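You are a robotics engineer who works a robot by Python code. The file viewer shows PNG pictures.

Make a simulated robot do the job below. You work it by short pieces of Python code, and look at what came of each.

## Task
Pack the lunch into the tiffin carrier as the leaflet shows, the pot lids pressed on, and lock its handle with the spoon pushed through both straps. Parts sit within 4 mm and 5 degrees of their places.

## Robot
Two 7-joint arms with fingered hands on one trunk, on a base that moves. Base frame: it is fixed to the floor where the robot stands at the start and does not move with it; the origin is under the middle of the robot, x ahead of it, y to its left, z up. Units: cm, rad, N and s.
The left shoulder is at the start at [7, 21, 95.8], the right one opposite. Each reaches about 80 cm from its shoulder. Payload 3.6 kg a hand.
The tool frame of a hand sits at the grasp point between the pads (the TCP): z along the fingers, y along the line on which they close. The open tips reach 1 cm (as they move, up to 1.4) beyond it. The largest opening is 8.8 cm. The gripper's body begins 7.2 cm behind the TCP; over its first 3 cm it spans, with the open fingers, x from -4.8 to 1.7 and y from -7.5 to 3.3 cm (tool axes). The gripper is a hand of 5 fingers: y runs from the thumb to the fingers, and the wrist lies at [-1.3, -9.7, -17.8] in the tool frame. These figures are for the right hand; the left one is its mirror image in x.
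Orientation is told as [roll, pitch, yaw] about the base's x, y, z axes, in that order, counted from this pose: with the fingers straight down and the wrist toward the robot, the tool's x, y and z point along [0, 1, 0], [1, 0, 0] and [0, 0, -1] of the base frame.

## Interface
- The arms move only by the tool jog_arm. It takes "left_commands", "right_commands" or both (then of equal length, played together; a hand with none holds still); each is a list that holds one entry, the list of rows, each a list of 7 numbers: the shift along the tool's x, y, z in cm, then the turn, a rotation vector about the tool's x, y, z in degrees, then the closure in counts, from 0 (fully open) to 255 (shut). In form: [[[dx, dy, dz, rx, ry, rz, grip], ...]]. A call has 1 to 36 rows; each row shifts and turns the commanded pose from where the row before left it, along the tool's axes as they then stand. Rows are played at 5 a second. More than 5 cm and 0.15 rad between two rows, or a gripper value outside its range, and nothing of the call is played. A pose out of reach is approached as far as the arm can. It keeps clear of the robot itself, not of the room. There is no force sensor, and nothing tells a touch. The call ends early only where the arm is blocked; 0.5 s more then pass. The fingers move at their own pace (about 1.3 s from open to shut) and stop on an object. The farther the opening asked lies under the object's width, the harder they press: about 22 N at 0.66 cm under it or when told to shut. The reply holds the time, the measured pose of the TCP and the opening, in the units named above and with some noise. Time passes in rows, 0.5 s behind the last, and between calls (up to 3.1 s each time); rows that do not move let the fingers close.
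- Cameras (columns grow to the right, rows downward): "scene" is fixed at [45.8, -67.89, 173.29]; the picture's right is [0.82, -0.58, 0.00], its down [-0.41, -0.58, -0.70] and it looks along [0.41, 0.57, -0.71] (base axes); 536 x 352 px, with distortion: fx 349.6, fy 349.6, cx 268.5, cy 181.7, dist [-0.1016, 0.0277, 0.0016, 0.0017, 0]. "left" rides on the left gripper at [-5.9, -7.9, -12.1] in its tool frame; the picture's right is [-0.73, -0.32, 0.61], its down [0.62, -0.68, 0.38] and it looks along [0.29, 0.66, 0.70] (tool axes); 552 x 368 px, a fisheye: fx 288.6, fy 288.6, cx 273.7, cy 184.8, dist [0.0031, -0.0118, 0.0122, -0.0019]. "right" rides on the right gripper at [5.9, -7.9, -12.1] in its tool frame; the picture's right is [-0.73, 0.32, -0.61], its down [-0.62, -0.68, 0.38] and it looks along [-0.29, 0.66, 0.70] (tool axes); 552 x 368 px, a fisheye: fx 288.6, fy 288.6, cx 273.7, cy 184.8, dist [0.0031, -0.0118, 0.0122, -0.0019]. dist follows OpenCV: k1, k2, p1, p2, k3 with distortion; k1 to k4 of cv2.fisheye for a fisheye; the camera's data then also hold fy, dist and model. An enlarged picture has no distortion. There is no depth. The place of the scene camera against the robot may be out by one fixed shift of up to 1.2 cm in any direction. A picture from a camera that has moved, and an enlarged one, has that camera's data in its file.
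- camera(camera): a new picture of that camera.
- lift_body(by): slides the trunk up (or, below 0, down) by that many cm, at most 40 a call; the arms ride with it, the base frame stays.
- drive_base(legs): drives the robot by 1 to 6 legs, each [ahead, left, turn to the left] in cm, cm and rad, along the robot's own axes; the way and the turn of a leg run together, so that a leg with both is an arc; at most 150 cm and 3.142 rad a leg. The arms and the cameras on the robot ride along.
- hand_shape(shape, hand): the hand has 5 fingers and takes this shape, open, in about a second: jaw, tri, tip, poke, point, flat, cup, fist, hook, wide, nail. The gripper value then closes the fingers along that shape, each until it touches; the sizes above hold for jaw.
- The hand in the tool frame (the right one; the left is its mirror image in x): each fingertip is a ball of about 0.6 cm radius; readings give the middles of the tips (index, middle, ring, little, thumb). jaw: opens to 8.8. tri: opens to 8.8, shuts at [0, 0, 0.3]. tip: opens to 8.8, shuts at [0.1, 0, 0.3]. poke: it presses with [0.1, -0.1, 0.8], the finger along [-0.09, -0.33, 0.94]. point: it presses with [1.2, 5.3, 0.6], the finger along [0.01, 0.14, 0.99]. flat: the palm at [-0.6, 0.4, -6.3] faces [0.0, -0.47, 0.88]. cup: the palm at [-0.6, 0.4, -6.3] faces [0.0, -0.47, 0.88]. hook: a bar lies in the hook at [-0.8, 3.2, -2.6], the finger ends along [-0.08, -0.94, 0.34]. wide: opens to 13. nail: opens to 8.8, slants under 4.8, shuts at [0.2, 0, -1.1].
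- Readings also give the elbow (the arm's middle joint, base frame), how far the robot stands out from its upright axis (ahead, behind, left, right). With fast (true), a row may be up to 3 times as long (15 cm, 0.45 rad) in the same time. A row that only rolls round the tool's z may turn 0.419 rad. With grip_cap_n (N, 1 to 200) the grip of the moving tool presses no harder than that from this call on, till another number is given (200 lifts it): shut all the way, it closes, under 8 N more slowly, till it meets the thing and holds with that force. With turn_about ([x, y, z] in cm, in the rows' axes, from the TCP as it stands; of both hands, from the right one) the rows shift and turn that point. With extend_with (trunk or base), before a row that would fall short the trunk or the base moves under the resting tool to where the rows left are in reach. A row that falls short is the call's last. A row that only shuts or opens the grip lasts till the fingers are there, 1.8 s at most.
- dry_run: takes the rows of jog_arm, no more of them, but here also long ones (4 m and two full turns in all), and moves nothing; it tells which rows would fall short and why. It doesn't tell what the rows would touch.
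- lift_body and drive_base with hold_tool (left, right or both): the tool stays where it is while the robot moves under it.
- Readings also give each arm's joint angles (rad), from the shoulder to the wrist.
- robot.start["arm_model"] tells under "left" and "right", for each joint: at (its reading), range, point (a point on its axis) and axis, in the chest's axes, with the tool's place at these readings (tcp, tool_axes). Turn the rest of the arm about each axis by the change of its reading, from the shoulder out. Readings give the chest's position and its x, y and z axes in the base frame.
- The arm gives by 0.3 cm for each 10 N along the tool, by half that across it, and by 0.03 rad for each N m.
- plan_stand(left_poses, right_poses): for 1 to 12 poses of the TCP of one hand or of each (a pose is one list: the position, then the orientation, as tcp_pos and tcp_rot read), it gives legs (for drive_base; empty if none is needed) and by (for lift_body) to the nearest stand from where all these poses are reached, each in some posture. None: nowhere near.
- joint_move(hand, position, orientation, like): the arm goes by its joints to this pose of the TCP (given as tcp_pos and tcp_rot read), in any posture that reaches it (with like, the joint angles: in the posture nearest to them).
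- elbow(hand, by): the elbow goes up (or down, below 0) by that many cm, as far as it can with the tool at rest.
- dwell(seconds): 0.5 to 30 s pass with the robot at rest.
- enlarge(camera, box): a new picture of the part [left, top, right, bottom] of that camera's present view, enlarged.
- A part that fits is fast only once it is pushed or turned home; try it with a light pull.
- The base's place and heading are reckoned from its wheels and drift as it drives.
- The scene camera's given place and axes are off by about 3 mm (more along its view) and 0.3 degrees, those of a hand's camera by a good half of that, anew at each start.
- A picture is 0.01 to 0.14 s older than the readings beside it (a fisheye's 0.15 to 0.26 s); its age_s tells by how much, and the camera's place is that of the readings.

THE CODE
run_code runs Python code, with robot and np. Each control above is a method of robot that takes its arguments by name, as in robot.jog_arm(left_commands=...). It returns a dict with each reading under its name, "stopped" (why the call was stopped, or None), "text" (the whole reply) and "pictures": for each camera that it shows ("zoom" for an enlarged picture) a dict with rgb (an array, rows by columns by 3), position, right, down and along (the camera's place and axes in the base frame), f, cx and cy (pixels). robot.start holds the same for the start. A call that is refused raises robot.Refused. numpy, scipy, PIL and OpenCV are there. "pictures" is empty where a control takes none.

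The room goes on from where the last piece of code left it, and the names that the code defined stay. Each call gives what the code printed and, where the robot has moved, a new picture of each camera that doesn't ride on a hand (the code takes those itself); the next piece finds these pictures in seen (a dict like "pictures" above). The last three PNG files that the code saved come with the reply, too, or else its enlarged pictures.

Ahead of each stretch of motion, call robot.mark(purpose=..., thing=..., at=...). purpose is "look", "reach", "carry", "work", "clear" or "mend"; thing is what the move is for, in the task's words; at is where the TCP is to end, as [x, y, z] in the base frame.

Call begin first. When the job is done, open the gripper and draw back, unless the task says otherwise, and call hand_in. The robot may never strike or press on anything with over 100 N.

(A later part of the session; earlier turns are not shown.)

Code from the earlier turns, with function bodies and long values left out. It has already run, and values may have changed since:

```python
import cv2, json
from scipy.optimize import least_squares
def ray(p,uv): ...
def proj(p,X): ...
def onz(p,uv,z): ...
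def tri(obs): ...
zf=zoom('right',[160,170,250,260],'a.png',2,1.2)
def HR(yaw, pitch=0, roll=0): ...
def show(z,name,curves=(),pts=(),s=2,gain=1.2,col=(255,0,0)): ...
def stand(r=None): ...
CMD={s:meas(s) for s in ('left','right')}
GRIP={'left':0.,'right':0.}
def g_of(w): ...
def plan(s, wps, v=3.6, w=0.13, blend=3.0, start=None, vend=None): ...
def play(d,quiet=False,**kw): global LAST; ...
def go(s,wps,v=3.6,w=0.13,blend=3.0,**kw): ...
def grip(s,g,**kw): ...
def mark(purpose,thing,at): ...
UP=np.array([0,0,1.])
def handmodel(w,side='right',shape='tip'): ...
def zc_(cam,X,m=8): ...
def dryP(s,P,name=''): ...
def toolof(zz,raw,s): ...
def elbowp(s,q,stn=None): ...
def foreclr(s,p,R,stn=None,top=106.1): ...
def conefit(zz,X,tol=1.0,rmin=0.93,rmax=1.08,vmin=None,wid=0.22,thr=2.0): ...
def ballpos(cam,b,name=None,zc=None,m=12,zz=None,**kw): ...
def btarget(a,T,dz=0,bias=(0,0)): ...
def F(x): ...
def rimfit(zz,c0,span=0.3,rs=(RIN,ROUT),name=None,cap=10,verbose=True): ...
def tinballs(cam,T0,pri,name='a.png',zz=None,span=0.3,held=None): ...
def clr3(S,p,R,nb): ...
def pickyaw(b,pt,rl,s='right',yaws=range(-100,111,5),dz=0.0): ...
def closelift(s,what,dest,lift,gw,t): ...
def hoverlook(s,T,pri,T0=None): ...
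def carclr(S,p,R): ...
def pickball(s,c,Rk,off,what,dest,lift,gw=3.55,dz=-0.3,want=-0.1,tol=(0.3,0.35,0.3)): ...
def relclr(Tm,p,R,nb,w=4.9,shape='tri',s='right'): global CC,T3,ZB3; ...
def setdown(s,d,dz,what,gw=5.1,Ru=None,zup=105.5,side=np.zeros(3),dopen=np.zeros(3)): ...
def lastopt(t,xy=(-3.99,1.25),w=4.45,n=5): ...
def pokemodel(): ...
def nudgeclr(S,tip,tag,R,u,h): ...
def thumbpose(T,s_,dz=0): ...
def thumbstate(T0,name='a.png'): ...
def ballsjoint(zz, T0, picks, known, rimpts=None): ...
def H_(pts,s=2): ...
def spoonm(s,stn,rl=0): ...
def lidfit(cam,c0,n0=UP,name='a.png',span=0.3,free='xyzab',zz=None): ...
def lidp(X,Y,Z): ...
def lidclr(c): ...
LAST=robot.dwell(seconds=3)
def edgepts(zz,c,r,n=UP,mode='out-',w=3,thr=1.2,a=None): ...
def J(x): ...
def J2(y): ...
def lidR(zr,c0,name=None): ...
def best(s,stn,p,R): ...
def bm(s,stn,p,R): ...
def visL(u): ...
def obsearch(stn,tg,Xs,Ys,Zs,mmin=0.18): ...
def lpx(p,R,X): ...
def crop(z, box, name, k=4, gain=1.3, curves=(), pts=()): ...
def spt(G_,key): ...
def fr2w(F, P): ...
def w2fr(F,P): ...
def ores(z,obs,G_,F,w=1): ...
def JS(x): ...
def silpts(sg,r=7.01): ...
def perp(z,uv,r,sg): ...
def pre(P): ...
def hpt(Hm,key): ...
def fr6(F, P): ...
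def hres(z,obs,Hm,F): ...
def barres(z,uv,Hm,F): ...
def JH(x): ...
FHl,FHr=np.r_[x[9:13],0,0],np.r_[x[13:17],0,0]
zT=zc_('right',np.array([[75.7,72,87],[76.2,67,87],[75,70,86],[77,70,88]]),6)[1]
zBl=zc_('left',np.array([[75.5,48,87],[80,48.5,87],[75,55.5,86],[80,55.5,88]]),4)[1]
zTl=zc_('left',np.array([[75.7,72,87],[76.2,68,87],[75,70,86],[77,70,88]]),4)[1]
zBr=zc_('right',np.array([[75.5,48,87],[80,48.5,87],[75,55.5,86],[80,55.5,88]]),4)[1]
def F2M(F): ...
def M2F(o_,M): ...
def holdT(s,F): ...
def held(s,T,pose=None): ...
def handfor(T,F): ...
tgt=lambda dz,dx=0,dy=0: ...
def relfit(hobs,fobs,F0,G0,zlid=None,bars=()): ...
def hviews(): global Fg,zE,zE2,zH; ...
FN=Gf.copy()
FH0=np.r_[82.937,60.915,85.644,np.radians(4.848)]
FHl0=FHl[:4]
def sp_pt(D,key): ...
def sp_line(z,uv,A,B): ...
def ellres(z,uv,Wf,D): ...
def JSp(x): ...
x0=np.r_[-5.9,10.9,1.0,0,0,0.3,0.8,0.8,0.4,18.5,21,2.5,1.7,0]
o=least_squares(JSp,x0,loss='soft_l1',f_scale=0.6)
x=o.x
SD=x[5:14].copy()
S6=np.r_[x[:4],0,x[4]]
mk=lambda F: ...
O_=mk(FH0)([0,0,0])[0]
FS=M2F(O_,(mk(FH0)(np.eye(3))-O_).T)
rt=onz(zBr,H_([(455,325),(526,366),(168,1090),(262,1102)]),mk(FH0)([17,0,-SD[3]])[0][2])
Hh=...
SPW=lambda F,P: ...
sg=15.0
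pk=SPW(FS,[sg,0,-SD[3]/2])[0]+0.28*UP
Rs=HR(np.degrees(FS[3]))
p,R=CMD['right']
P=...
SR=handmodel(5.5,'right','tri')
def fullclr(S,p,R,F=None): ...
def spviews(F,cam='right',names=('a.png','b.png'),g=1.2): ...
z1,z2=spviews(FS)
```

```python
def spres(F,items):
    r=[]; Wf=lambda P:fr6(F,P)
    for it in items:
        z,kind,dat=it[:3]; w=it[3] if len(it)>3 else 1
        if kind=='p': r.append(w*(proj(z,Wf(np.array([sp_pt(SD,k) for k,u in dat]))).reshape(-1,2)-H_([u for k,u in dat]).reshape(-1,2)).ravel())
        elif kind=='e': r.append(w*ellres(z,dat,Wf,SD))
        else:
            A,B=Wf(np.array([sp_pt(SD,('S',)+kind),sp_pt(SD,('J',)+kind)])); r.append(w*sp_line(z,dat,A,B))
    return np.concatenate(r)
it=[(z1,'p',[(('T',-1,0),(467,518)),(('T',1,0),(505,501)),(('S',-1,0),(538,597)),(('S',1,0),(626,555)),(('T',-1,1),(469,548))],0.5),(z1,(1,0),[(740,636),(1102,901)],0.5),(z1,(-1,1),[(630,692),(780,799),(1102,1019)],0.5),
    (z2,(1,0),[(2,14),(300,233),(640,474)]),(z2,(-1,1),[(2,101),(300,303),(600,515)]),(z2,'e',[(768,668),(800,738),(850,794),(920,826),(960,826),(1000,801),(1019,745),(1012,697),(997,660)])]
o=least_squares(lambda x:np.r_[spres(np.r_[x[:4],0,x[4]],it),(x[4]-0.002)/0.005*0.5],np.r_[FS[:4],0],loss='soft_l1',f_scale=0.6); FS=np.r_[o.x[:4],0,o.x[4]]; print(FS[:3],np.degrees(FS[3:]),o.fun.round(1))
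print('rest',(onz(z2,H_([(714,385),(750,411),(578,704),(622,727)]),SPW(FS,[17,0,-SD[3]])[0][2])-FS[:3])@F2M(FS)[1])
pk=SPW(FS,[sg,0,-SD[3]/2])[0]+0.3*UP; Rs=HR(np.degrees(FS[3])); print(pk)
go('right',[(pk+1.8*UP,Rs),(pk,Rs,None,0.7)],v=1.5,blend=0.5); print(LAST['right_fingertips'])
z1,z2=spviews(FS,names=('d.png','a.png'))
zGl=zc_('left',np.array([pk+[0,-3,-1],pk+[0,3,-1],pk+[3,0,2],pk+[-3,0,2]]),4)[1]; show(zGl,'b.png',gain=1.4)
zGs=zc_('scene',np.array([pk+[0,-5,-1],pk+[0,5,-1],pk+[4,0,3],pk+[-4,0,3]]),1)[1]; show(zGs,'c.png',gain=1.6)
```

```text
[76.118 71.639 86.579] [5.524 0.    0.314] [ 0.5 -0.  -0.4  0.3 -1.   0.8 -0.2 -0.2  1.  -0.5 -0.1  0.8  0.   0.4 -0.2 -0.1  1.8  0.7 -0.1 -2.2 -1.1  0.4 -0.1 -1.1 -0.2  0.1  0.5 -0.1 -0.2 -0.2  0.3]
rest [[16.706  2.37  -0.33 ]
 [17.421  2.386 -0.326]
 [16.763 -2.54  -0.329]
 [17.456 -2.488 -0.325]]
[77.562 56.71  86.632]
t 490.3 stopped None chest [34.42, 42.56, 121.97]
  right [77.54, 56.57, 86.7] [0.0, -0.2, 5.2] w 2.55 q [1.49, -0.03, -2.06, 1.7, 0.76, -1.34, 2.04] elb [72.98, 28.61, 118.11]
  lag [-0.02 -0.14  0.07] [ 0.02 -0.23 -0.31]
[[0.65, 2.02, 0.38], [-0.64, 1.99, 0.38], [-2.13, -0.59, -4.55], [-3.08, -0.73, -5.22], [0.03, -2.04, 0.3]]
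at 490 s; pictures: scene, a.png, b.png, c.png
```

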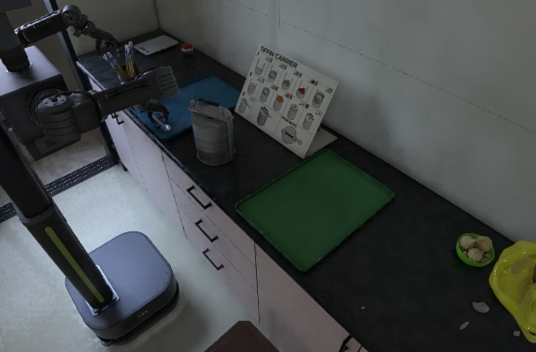

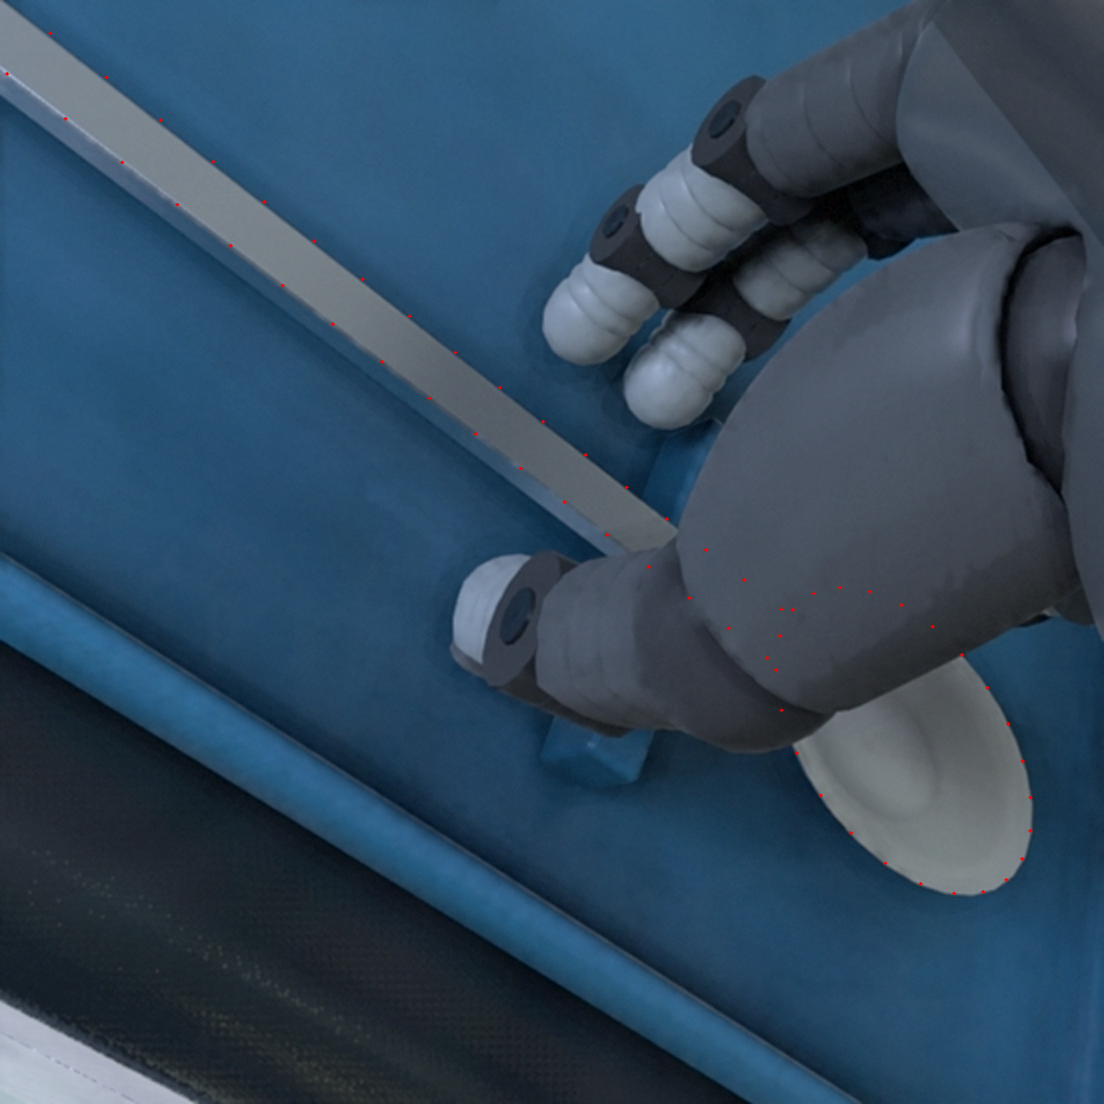

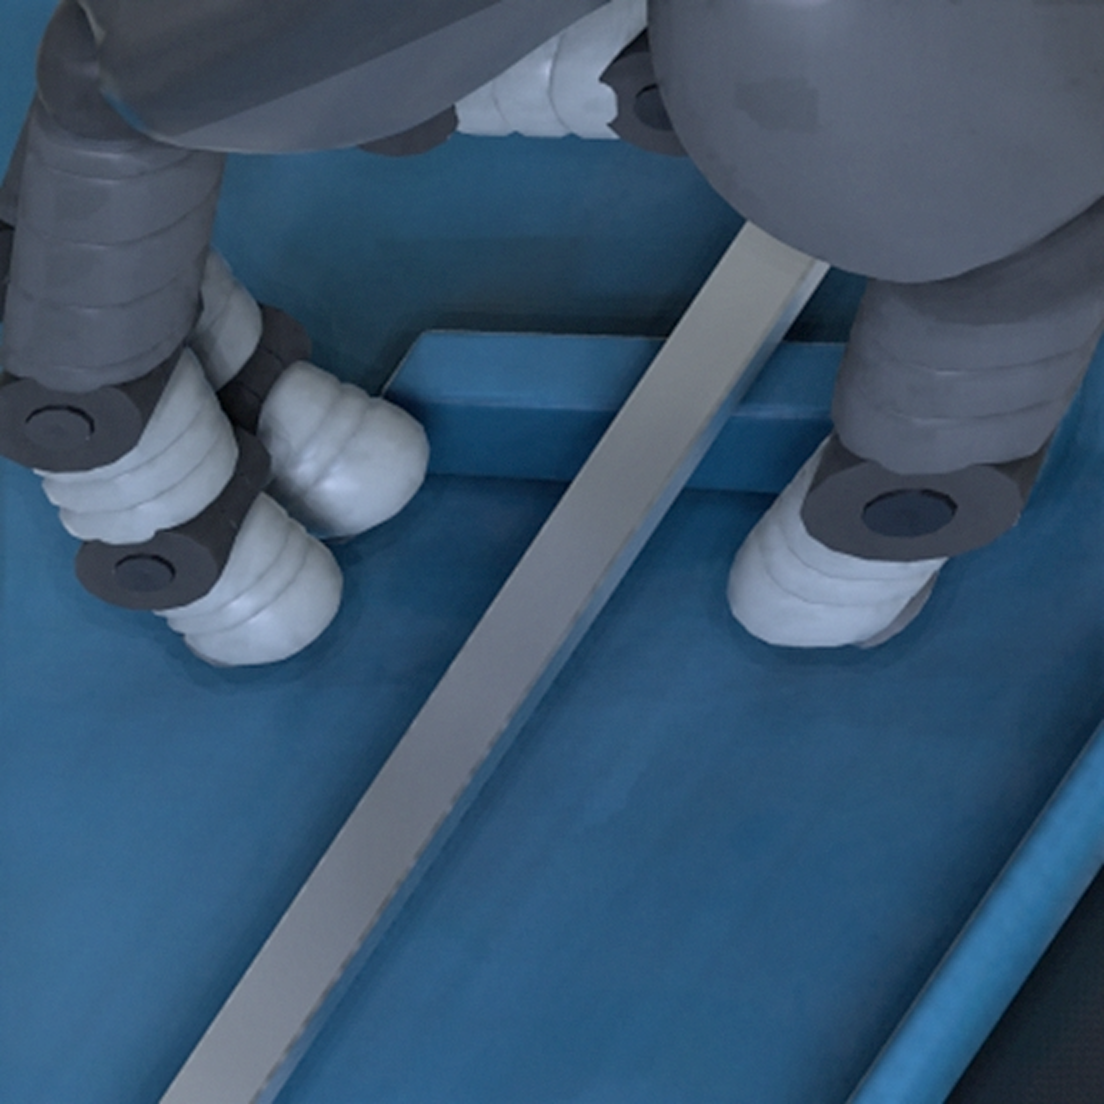

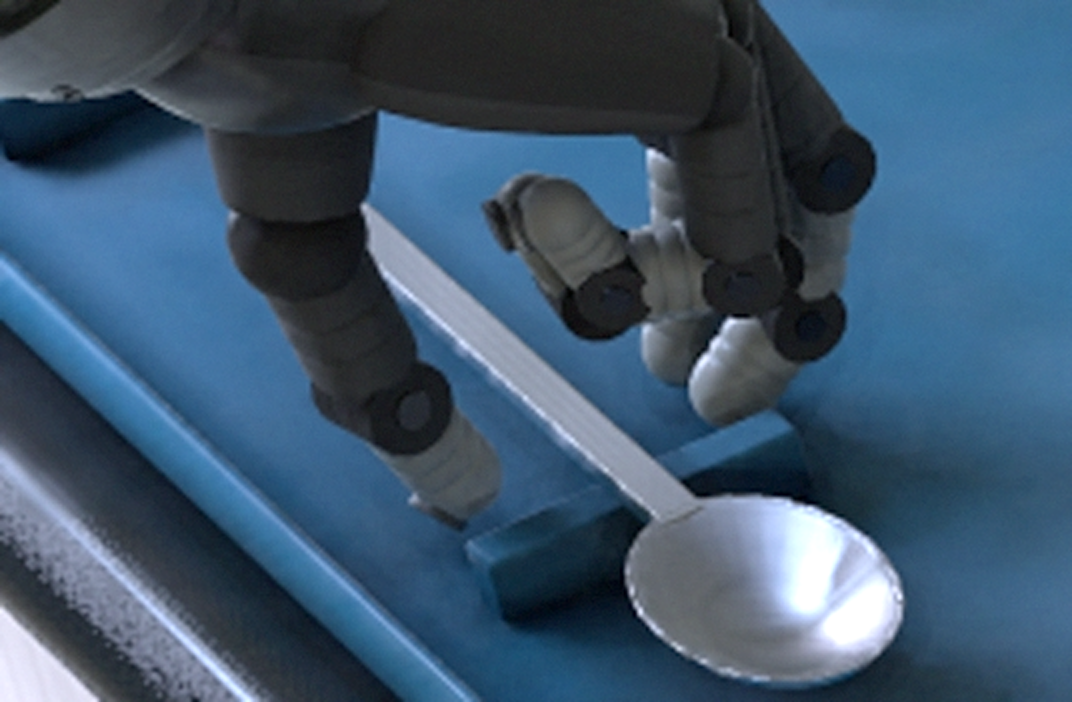

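```python
RC=np.array([[16.69,2.43,-0.33],[17.43,2.43,-0.33],[16.69,-2.45,-0.33],[17.43,-2.45,-0.33]])
def regL(d):
    F=FS+np.r_[d,0,0,0]
    return np.r_[spres(F,[(zGl,(1,0),[(748,222),(470,640),(160,1102)]),(zGl,(-1,1),[(830,268),(560,680),(275,1102)])]),(proj(zGl,SPW(F,RC[1]))-H_((424,331))).ravel(),sp_line(zGl,[(450,403),(800,417)],*SPW(F,RC[[0,2]])),d*2]
def regS(d):
    F=FS+np.r_[d,0,0,0]
    return np.r_[spres(F,[(zGs,'e',[(626,572),(645,528),(745,494),(810,505),(880,550),(903,600),(885,650),(830,680),(730,677),(660,637)]),(zGs,(1,0),[(367,205),(560,378),(695,497)])]),(proj(zGs,SPW(F,RC))-H_([(772,411),(797,430),(466,542),(489,562)])).ravel(),d*1]
oL_=least_squares(regL,np.zeros(3)); oS_=least_squares(regS,np.zeros(3)); print(oL_.x,oL_.fun.std(),oS_.x,oS_.fun.std())
zl_=dict(zGl,position=np.array(zGl['position'])-oL_.x); zs_=dict(zGs,position=np.array(zGs['position'])-oS_.x)
M_=F2M(FS)[1]; p,R=CMD['right']
for nm,a,b,c,i in (('index',(268,592),(678,350),(584,324),0),('middle',(355,463),(727,388),(664,389),1),('thumb',(803,575),(462,478),None,4)):
    X,res=tri([(zl_,H_(a)),(zs_,H_(b))]); print(nm,(X-FS[:3])@M_,res.round(2),'reading',(p+R@np.array(LAST['right_fingertips'][i])-FS[:3])@M_)
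    if c: X,res=tri([(zl_,H_(a)),(zs_,H_(b)),(z2,H_(c))]); print('   3 views',(X-FS[:3])@M_,res.round(2))
```

```text
[-0.342 -0.049  0.47 ] 0.736780452058029 [-0.507  0.348  0.079] 1.1858754367048518
index [14.468  2.264 -0.382] [0.06 0.06] reading [14.35   2.02  -0.248]
   3 views [14.437  2.265 -0.398] [0.08 0.06 0.04]
middle [15.912  2.252 -0.309] [0.03 0.03] reading [15.64  1.99 -0.24]
   3 views [15.887  2.248 -0.332] [0.06 0.02 0.04]
thumb [15.108 -1.638 -0.456] [0.07 0.07] reading [14.97  -2.04  -0.164]
at 490 s; pictures: none, as the robot has not moved
```

```python
p,R=CMD['right']; d=M_@np.array([-0.05,-0.25,0.2])
play({'right':[(p+0.6*d,R,g_of(2.0)),(p+d,R,g_of(1.7))]}); print(LAST['right_fingertips'])
z1,z2=spviews(FS,names=('d.png','a.png'))
zGl=zc_('left',np.array([pk+[0,-3,-1],pk+[0,3,-1],pk+[3,0,2],pk+[-3,0,2]]),4)[1]; show(zGl,'b.png',gain=1.4)
zGs=zc_('scene',np.array([pk+[0,-5,-1],pk+[0,5,-1],pk+[4,0,3],pk+[-4,0,3]]),1)[1]; show(zGs,'c.png',gain=1.6)
```

```text
t 491.2 stopped None chest [34.43, 42.56, 121.97]
  right [77.22, 56.68, 86.78] [0.0, -0.2, 5.2] w 1.62 q [1.49, -0.03, -2.06, 1.71, 0.76, -1.34, 2.05] elb [72.98, 28.61, 118.11]
  lag [-0.09 -0.05 -0.05] [ 0.02 -0.23 -0.31]
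[[0.83, 1.4, 0.46], [-0.76, 1.48, 0.37], [-2.13, -0.59, -4.55], [-3.02, -0.68, -5.18], [-0.07, -1.47, 0.14]]
at 491 s; pictures: scene, a.png, b.png, c.png
```

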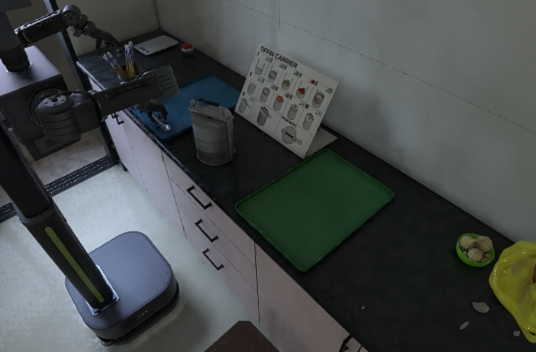

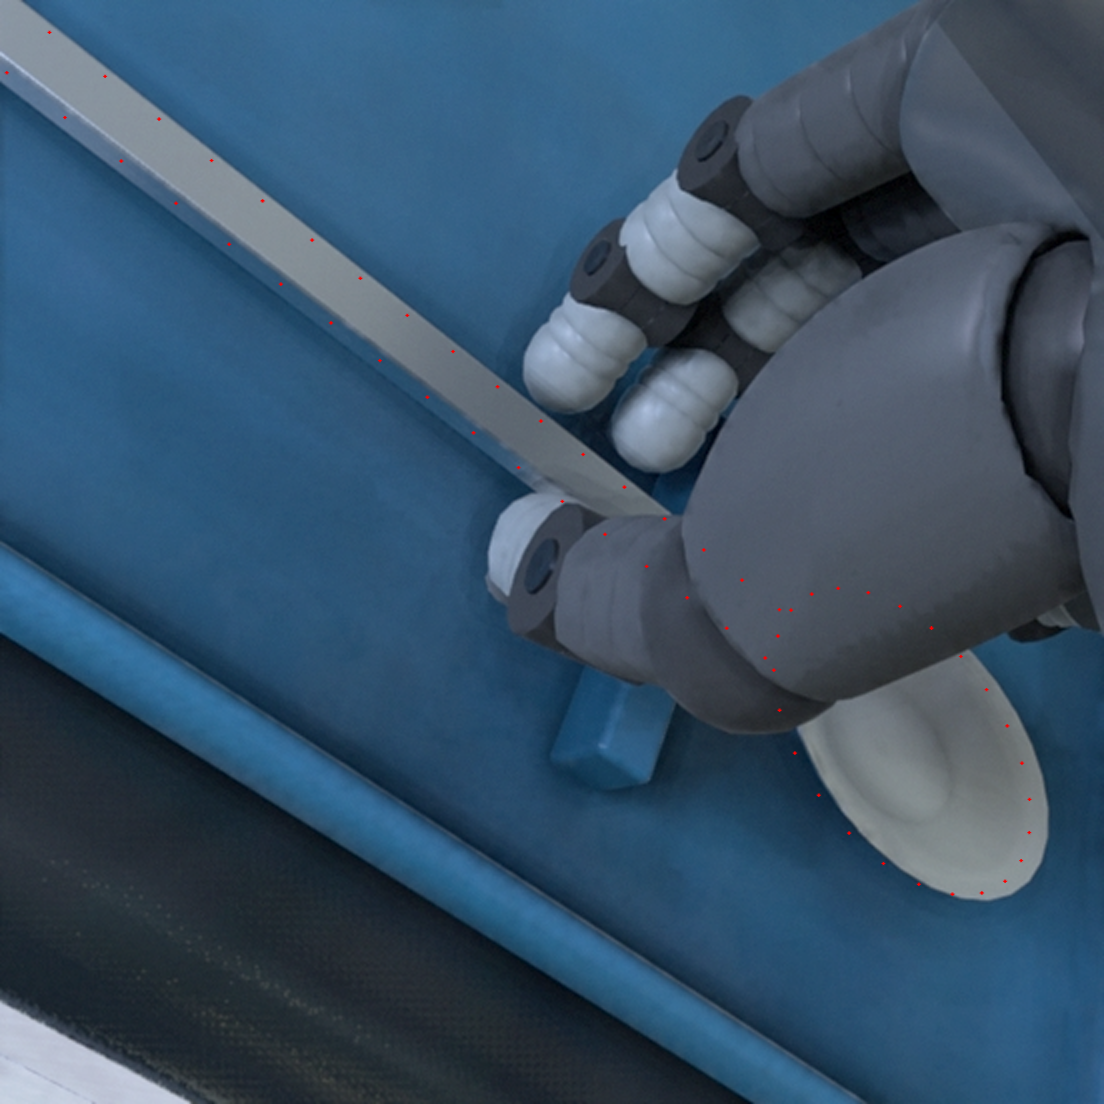

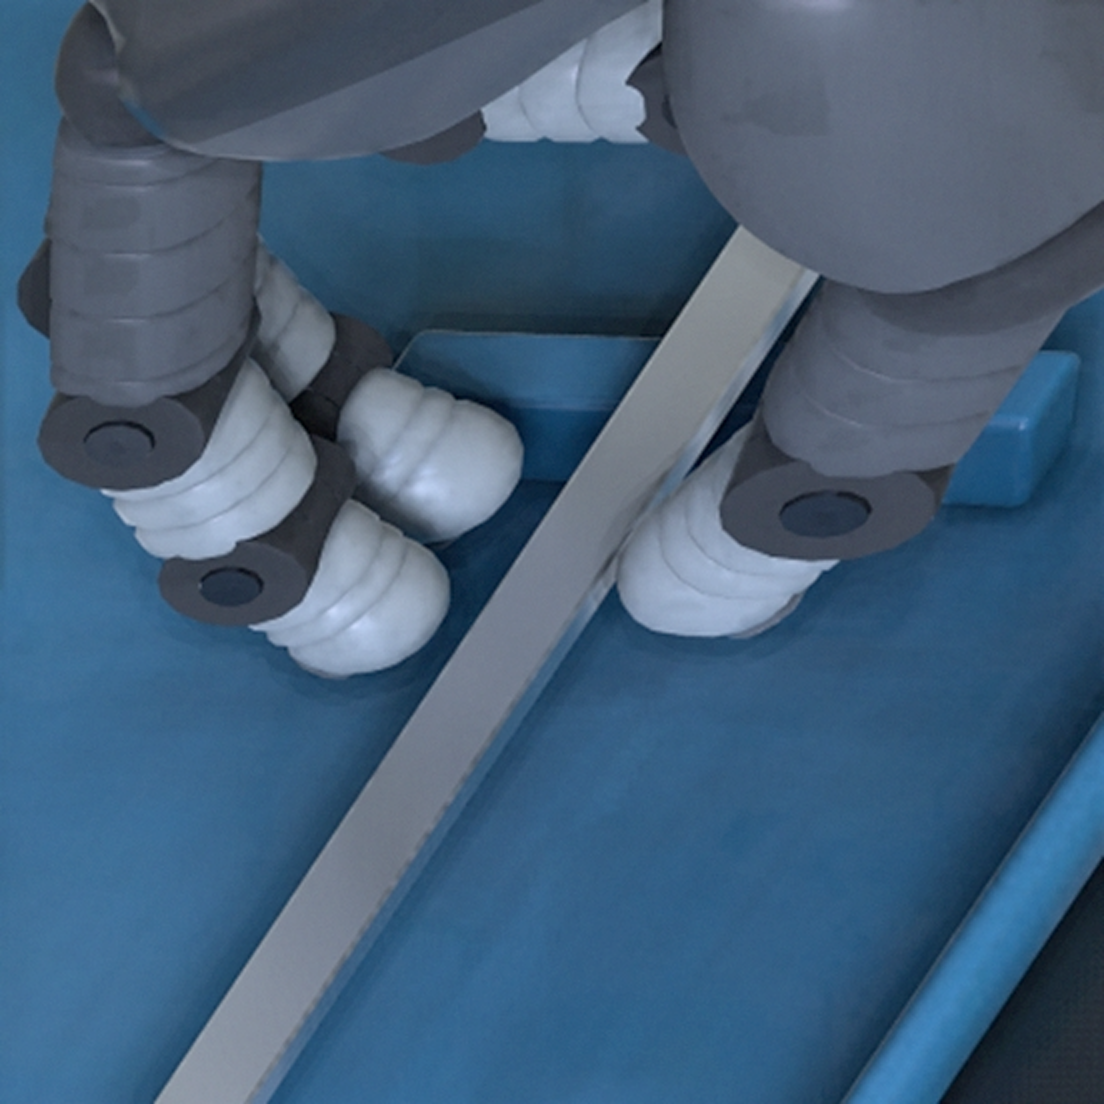

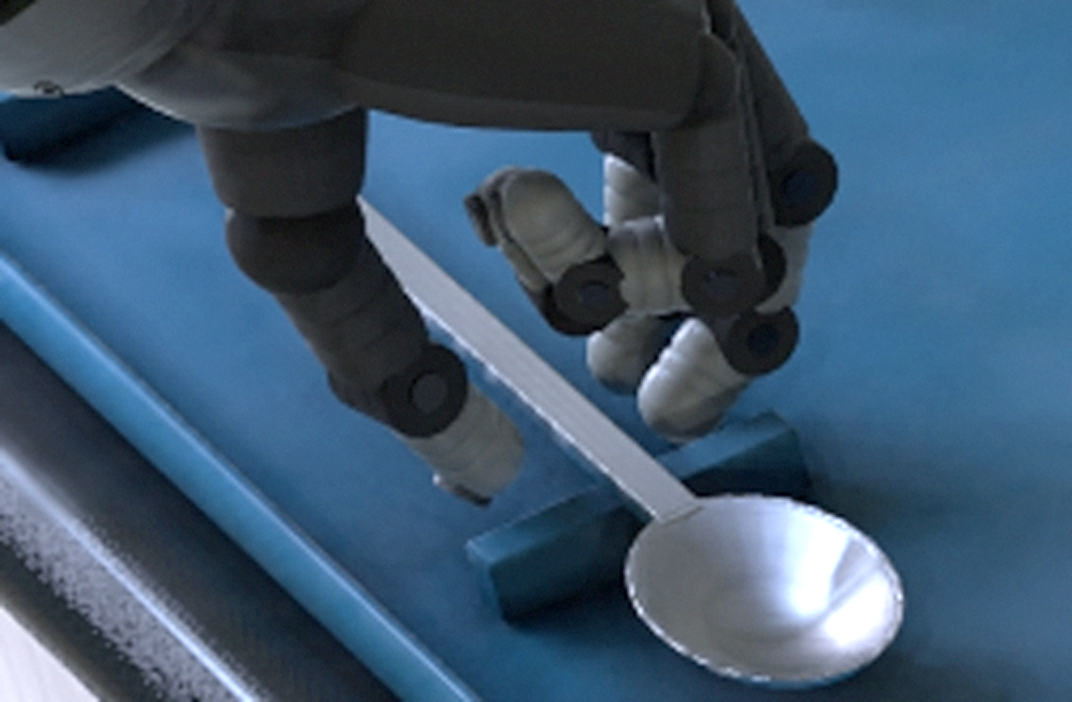

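```python
def tipsnow(pl_,ps_,left_edges,scene_shift=None):
    def regL(d):
        F=FS+np.r_[d,0,0,0]
        return np.r_[spres(F,[(zGl,(1,0),left_edges[0]),(zGl,(-1,1),left_edges[1])]),(proj(zGl,SPW(F,RC[1]))-H_(left_edges[2])).ravel(),sp_line(zGl,left_edges[3],*SPW(F,RC[[0,2]])),(d-oL_.x)*5]
    o=least_squares(regL,oL_.x); zl_=dict(zGl,position=np.array(zGl['position'])-o.x); zs_=dict(zGs,position=np.array(zGs['position'])-oS_.x)
    for nm,a,b in zip(('index','middle','thumb'),pl_,ps_):
        X,res=tri([(zl_,H_(a)),(zs_,H_(b))]); print(nm,((X-FS[:3])@M_).round(2),res.round(2))
tipsnow([(375,605),(450,470),(692,565)],[(622,358),(677,405),(487,455)],[[(740,226),(465,640),(155,1102)],[(818,275),(555,680),(268,1102)],(424,331),[(540,408),(1000,419)]])
```

```text
index [14.33  1.36 -0.26] [0.04 0.04]
middle [15.86  1.44 -0.28] [0. 0.]
thumb [14.97 -1.02 -0.33] [0.19 0.19]
at 491 s; pictures: none, as the robot has not moved
```

```python
p,R=CMD['right']; d=M_@np.array([0,-0.08,0.14])
play({'right':[(p+d,R,GRIP['right']),(p+d,R,GRIP['right'])]},quiet=True)
grip('right',g_of(0.0),grip_cap_n=7); print(LAST['right_fingertips'],GRIP)
z1,z2=spviews(FS,names=('d.png','a.png'))
zGl=zc_('left',np.array([pk+[0,-3,-1],pk+[0,3,-1],pk+[3,0,2],pk+[-3,0,2]]),4)[1]; show(zGl,'b.png',gain=1.4)
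zGs=zc_('scene',np.array([pk+[0,-5,-1],pk+[0,5,-1],pk+[4,0,3],pk+[-4,0,3]]),1)[1]; show(zGs,'c.png',gain=1.6)
```

```text
t 493.5 stopped None chest [34.43, 42.57, 121.97]
  right [77.25, 56.64, 87.19] [0.0, -0.2, 5.2] w 0.29 q [1.49, -0.03, -2.05, 1.71, 0.76, -1.35, 2.05] elb [73.51, 28.86, 118.45]
  lag [ 0.02 -0.09  0.22] [ 0.02 -0.23 -0.31]
[[0.81, 0.62, 0.38], [-0.78, 0.7, 0.33], [-2.1, -0.58, -5.12], [-2.98, -0.7, -5.58], [0.01, -0.87, 0.22]] {'left': 81, 'right': 255}
at 493 s; pictures: scene, a.png, b.png, c.png
```

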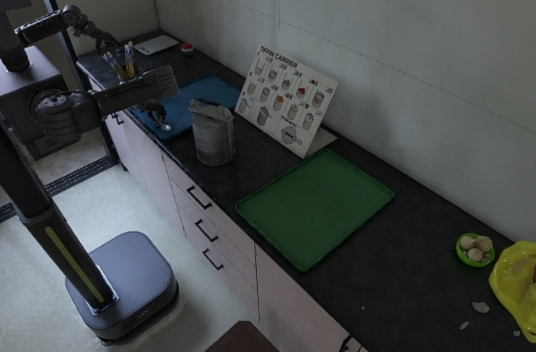

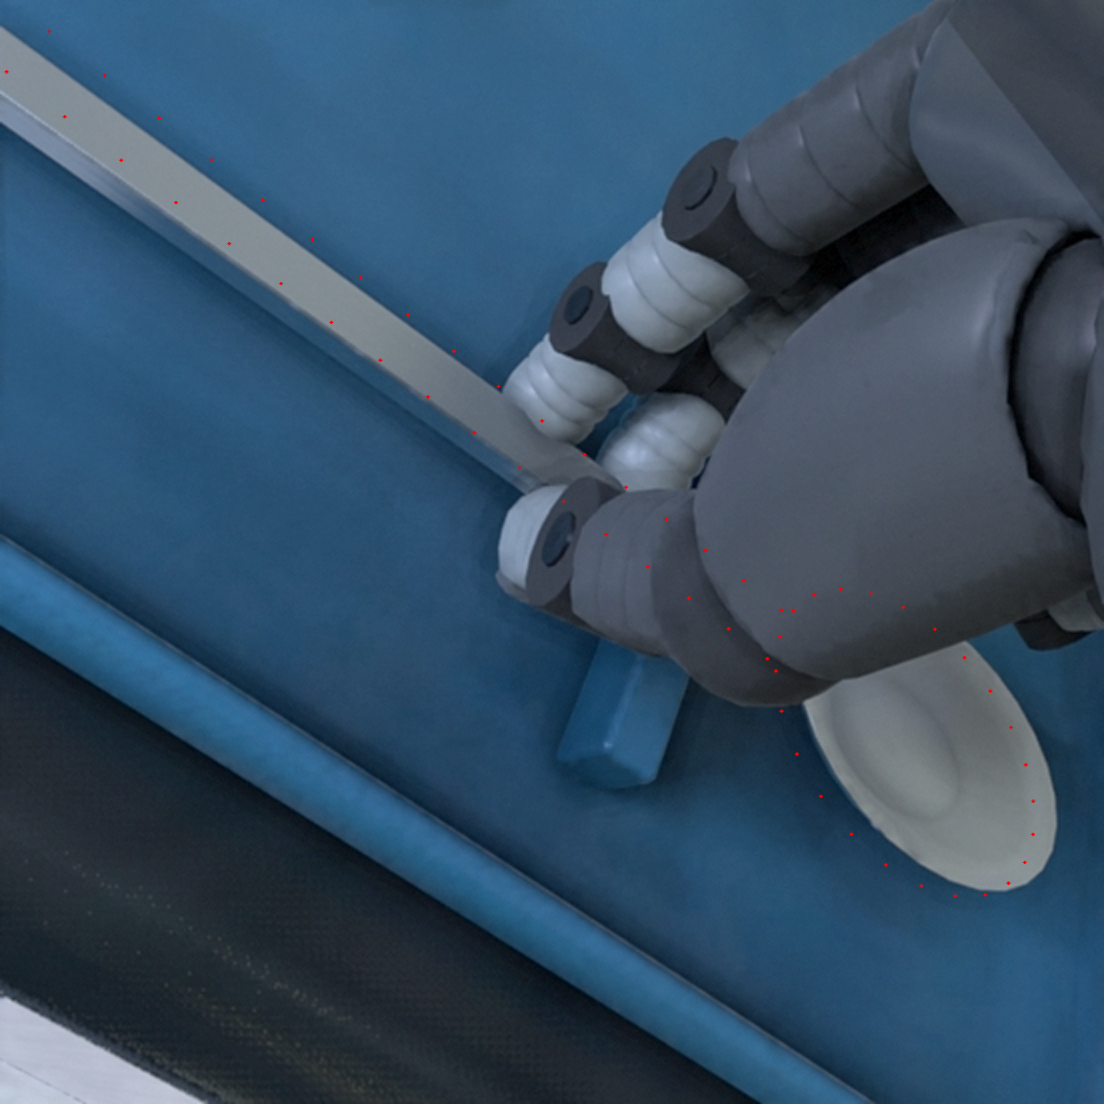

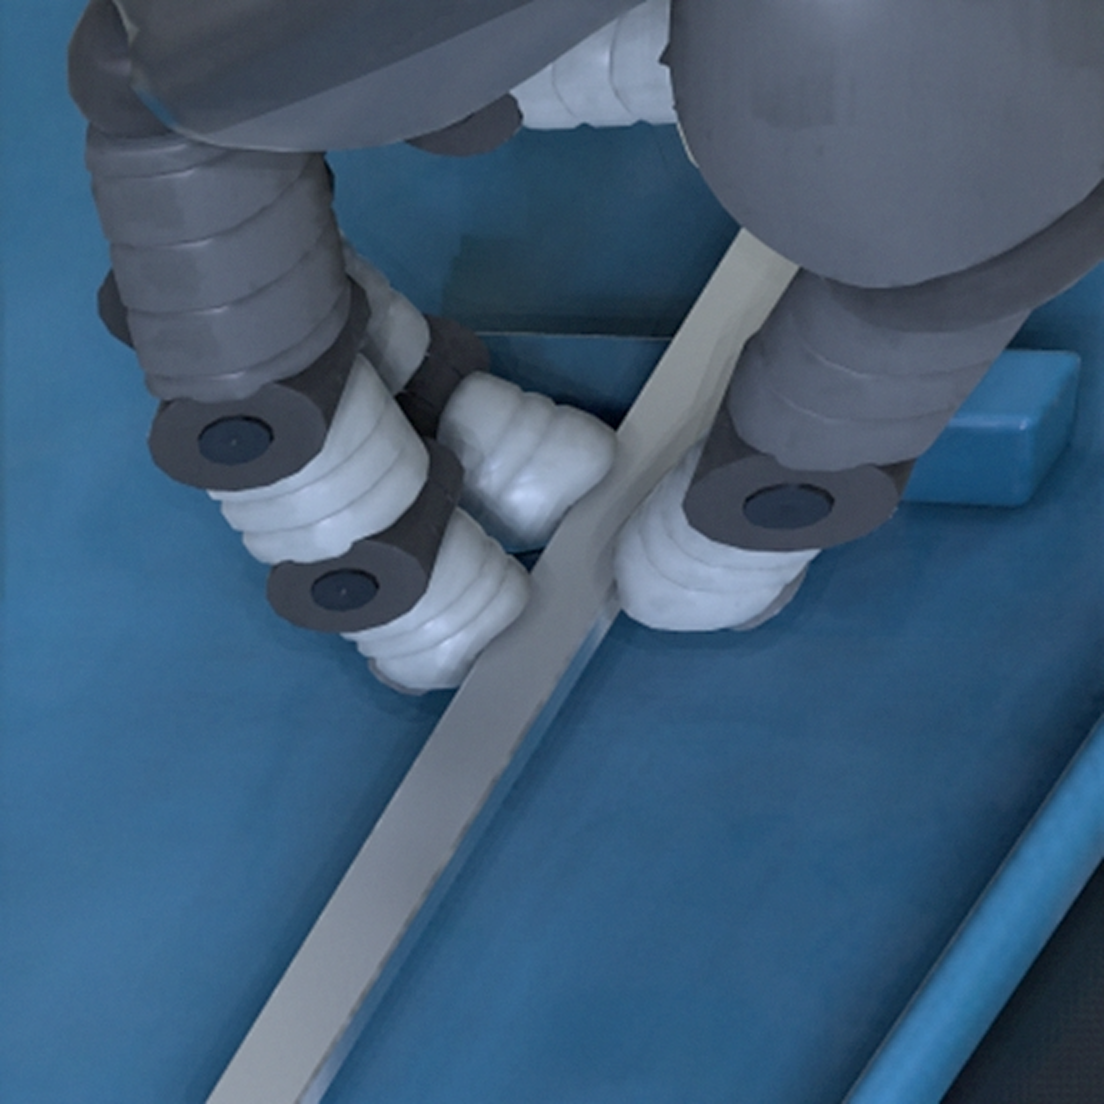

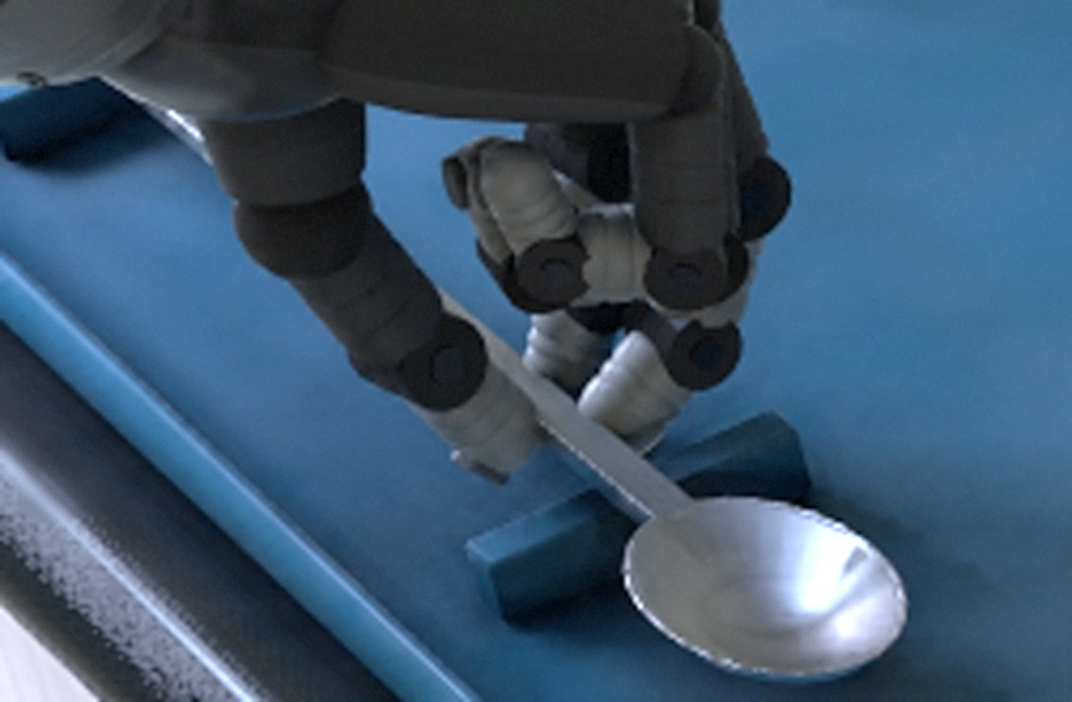

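```python
p,R=CMD['right']; mark('carry','spoon',fr2w(FN,[8.0+sg,0,-2.0])[0])
play({'right':[(p+dz*UP,R,255) for dz in (0.3,0.8,1.5,2.1,2.5)]}); print(LAST['right_fingertips'])
Fg=FS+np.array([-0.1,0,2.6,0.03,0,0])
z1,z2=spviews(Fg,names=('a.png','b.png'))
zWl=zc_('left',SPW(Fg,[[-1,-2,0],[-1,2,0],[24,-2,0],[24,2,0],[-1,0,-3]]),6)[1]; show(zWl,'c.png',gain=1.4)
zGs=zc_('scene',np.array([pk+[0,-5,1],pk+[0,5,1],pk+[4,0,5],pk+[-4,0,5]]),1)[1]
```

```text
t 495.0 stopped None chest [34.53, 42.44, 122.36]
  right [77.24, 56.62, 89.48] [0.0, -0.2, 5.2] w 0.25 q [1.54, -0.02, -2.03, 1.75, 0.8, -1.36, 2.04] elb [73.4, 28.75, 120.21]
  lag [ 0.01 -0.11  0.01] [ 0.02 -0.23 -0.31]
[[0.81, 0.62, 0.38], [-0.78, 0.7, 0.33], [-2.17, -0.47, -5.48], [-3.06, -0.5, -5.93], [0.01, -0.87, 0.22]]
at 495 s; pictures: scene, a.png, b.png, c.png
```

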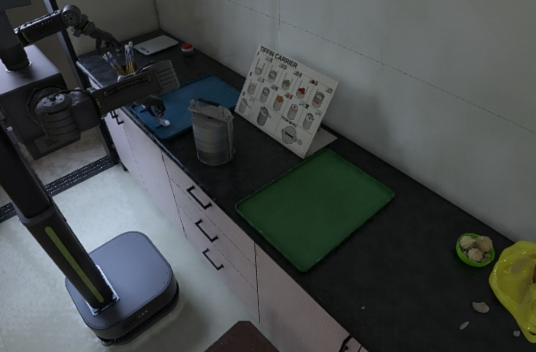

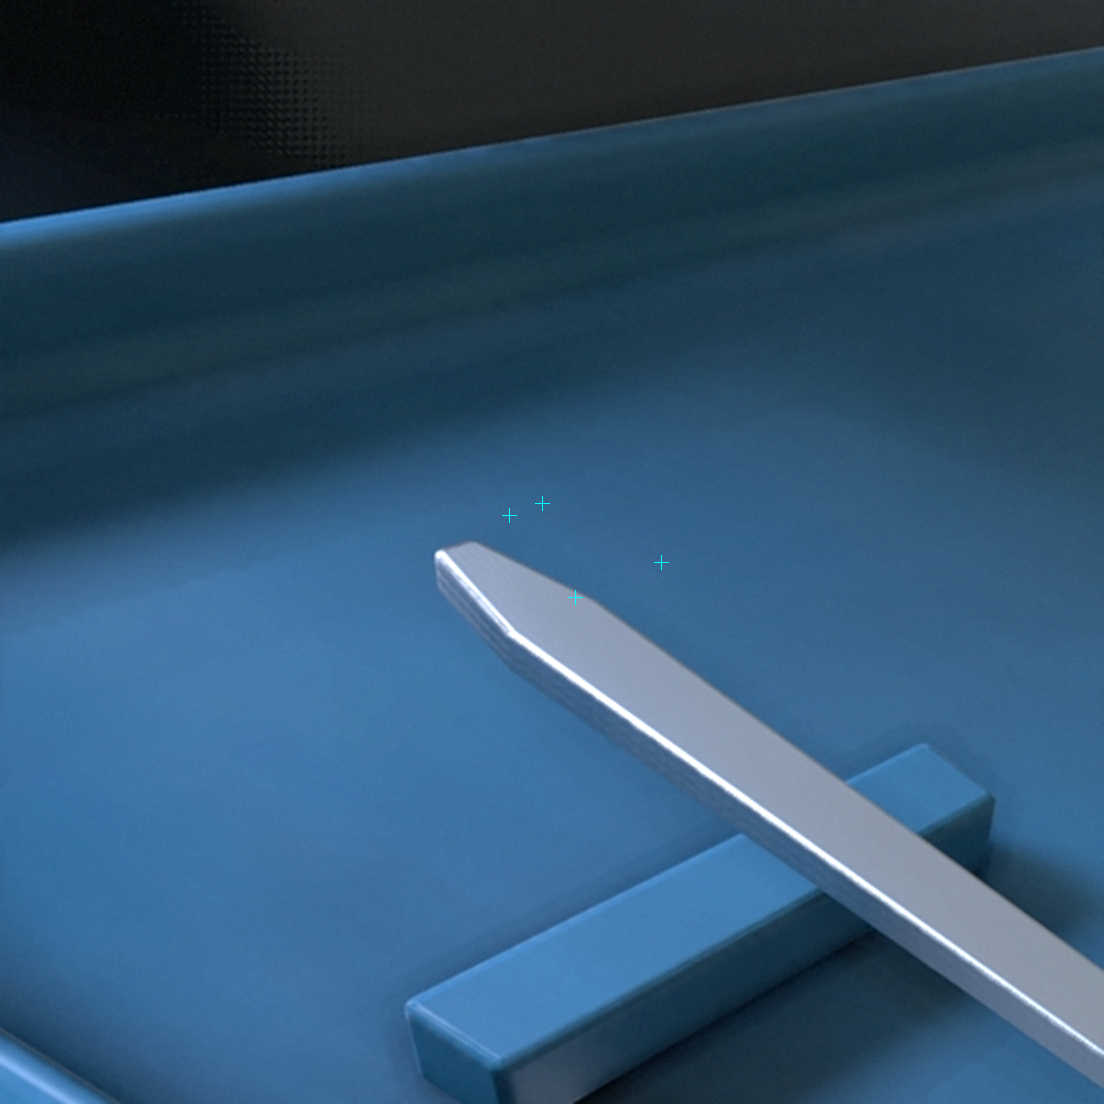

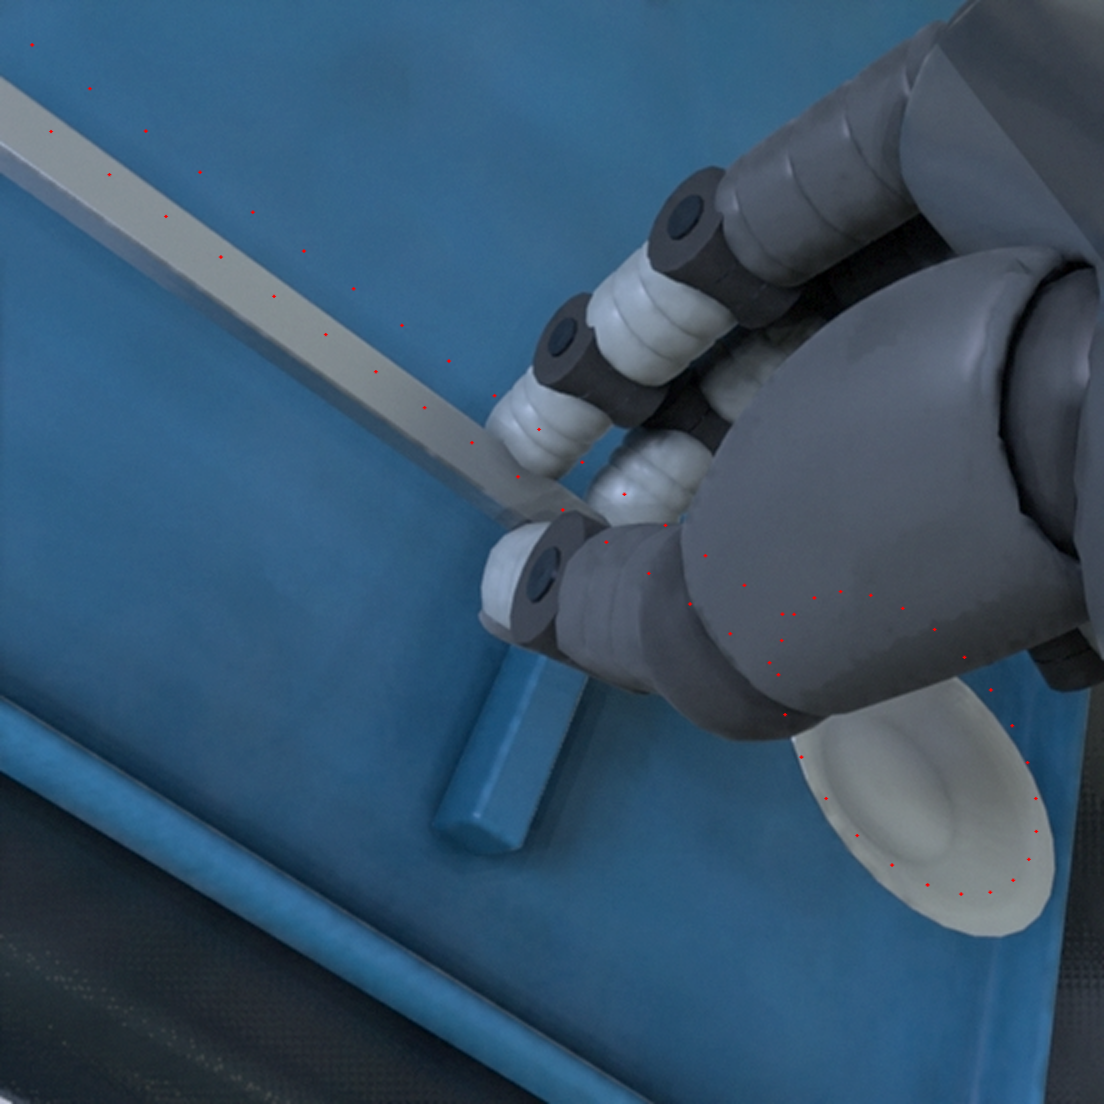

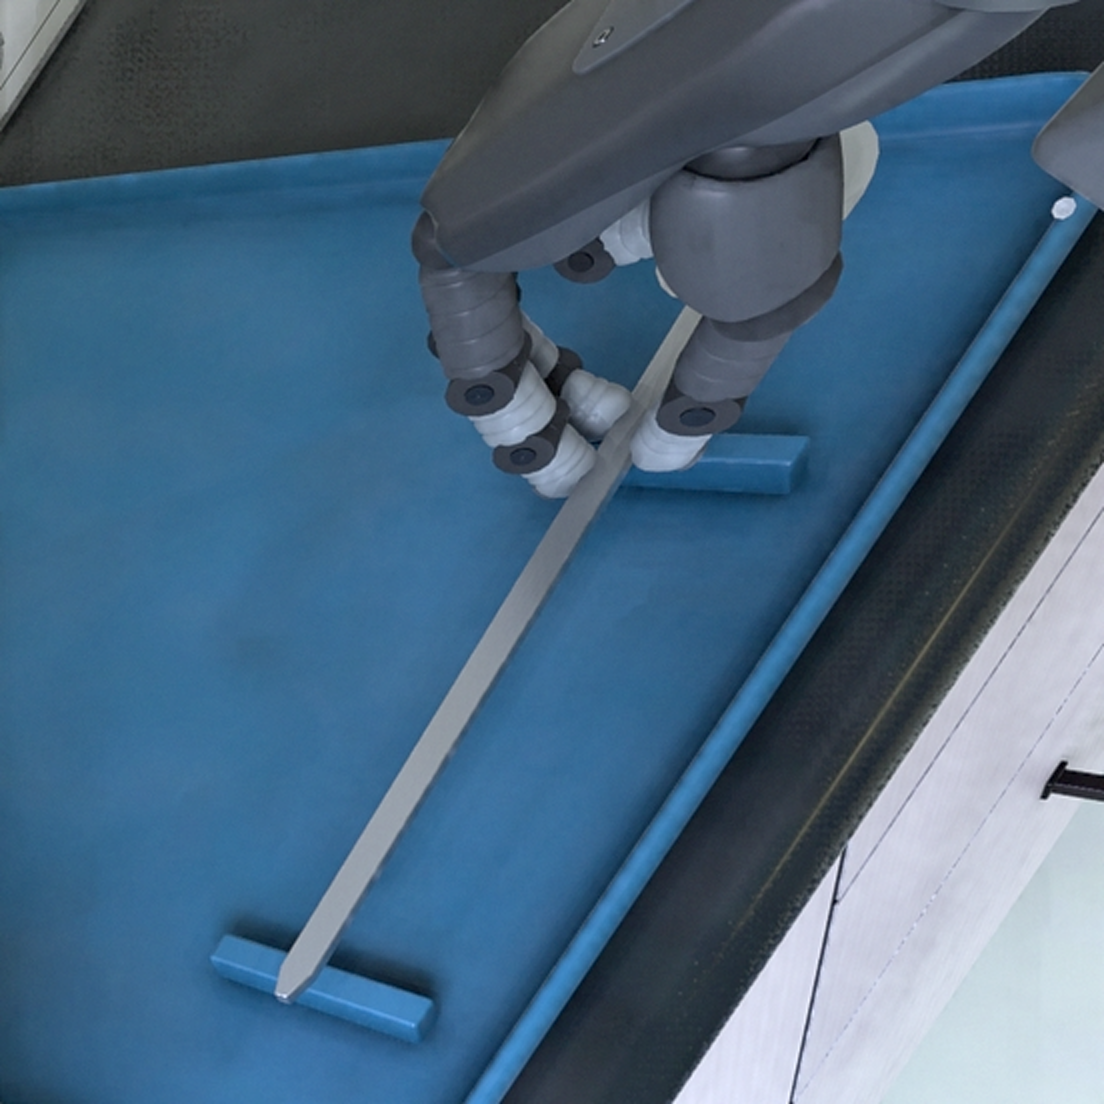

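```python
itR=[(z1,'p',[(('T',-1,0),(435,552)),(('T',1,0),(473,541)),(('S',-1,0),(506,634)),(('S',1,0),(594,600)),(('T',-1,1),(438,585)),(('S',-1,1),(510,666))],0.5),(z1,(1,0),[(850,783),(1102,968)],0.5),(z1,(-1,1),[(745,835),(822,890),(1102,1085)],0.5),
     (z2,(1,0),[(2,77),(250,258),(484,428)]),(z2,(-1,1),[(2,175),(250,347),(505,521)]),(z2,'e',[(792,738),(825,815),(880,880),(945,927),(1000,936),(1040,910),(1055,865),(1040,795),(1000,725),(958,677)])]
o=least_squares(lambda F:spres(F,itR),Fg,loss='soft_l1',f_scale=0.6); F1=o.x.copy(); print('right only',F1[:3],np.degrees(F1[3:]),o.fun.std(),np.sqrt(np.diag(np.linalg.inv(o.jac.T@o.jac)))*0.5*[1,1,1,57,57,57])
itL=[(zWl,'p',[(('T',1,0),(277,996)),(('T',-1,0),(291,999))]),(zWl,(1,0),[(290,946),(450,688),(565,502),(686,306)]),(zWl,(-1,1),[(335,952),(480,712),(620,480)]),(zWl,'e',[(878,150),(865,122),(846,215),(657,268),(668,292)])]
o=least_squares(lambda x:np.r_[spres(x[:6],itR),spres(x[:6]+np.r_[x[6:],0,0,0],itL),(x[6:]-oL_.x)/0.25*0.5],np.r_[F1,oL_.x],loss='soft_l1',f_scale=0.6); F2=o.x[:6].copy(); print('both',F2[:3],np.degrees(F2[3:]),o.x[6:],o.fun.std(),np.sqrt(np.diag(np.linalg.inv(o.jac.T@o.jac)))[:6]*0.5*[1,1,1,57,57,57])
for F in (F1,F2):
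    p,R=CMD['right']; print('in tool: tip',R.T@(F[:3]-p),'grasp',R.T@(SPW(F,[15,0,-0.165])[0]-p))
show(zGs,'a.png',[SPW(F2+np.r_[oS_.x,0,0,0],np.c_[SD[5]+SD[6]*np.cos(np.arange(24)/24*2*np.pi),SD[7]*np.sin(np.arange(24)/24*2*np.pi),np.zeros(24)])],gain=1.6)
```

```text
right only [75.409 71.48  89.198] [ 7.49  -3.723 -0.376] 0.5705433839344056 [0.029 0.038 0.053 0.138 0.484 0.217]
both [75.418 71.49  89.185] [ 7.442 -3.605 -0.431] [-0.285  0.259  0.358] 0.7142083518569216 [0.024 0.032 0.045 0.114 0.448 0.184]
in tool: tip [14.861 -0.391  0.275] grasp [-0.132  0.116  0.341]
in tool: tip [14.87  -0.381  0.288] grasp [-0.123  0.115  0.34 ]
at 495 s; pictures: a.png
```

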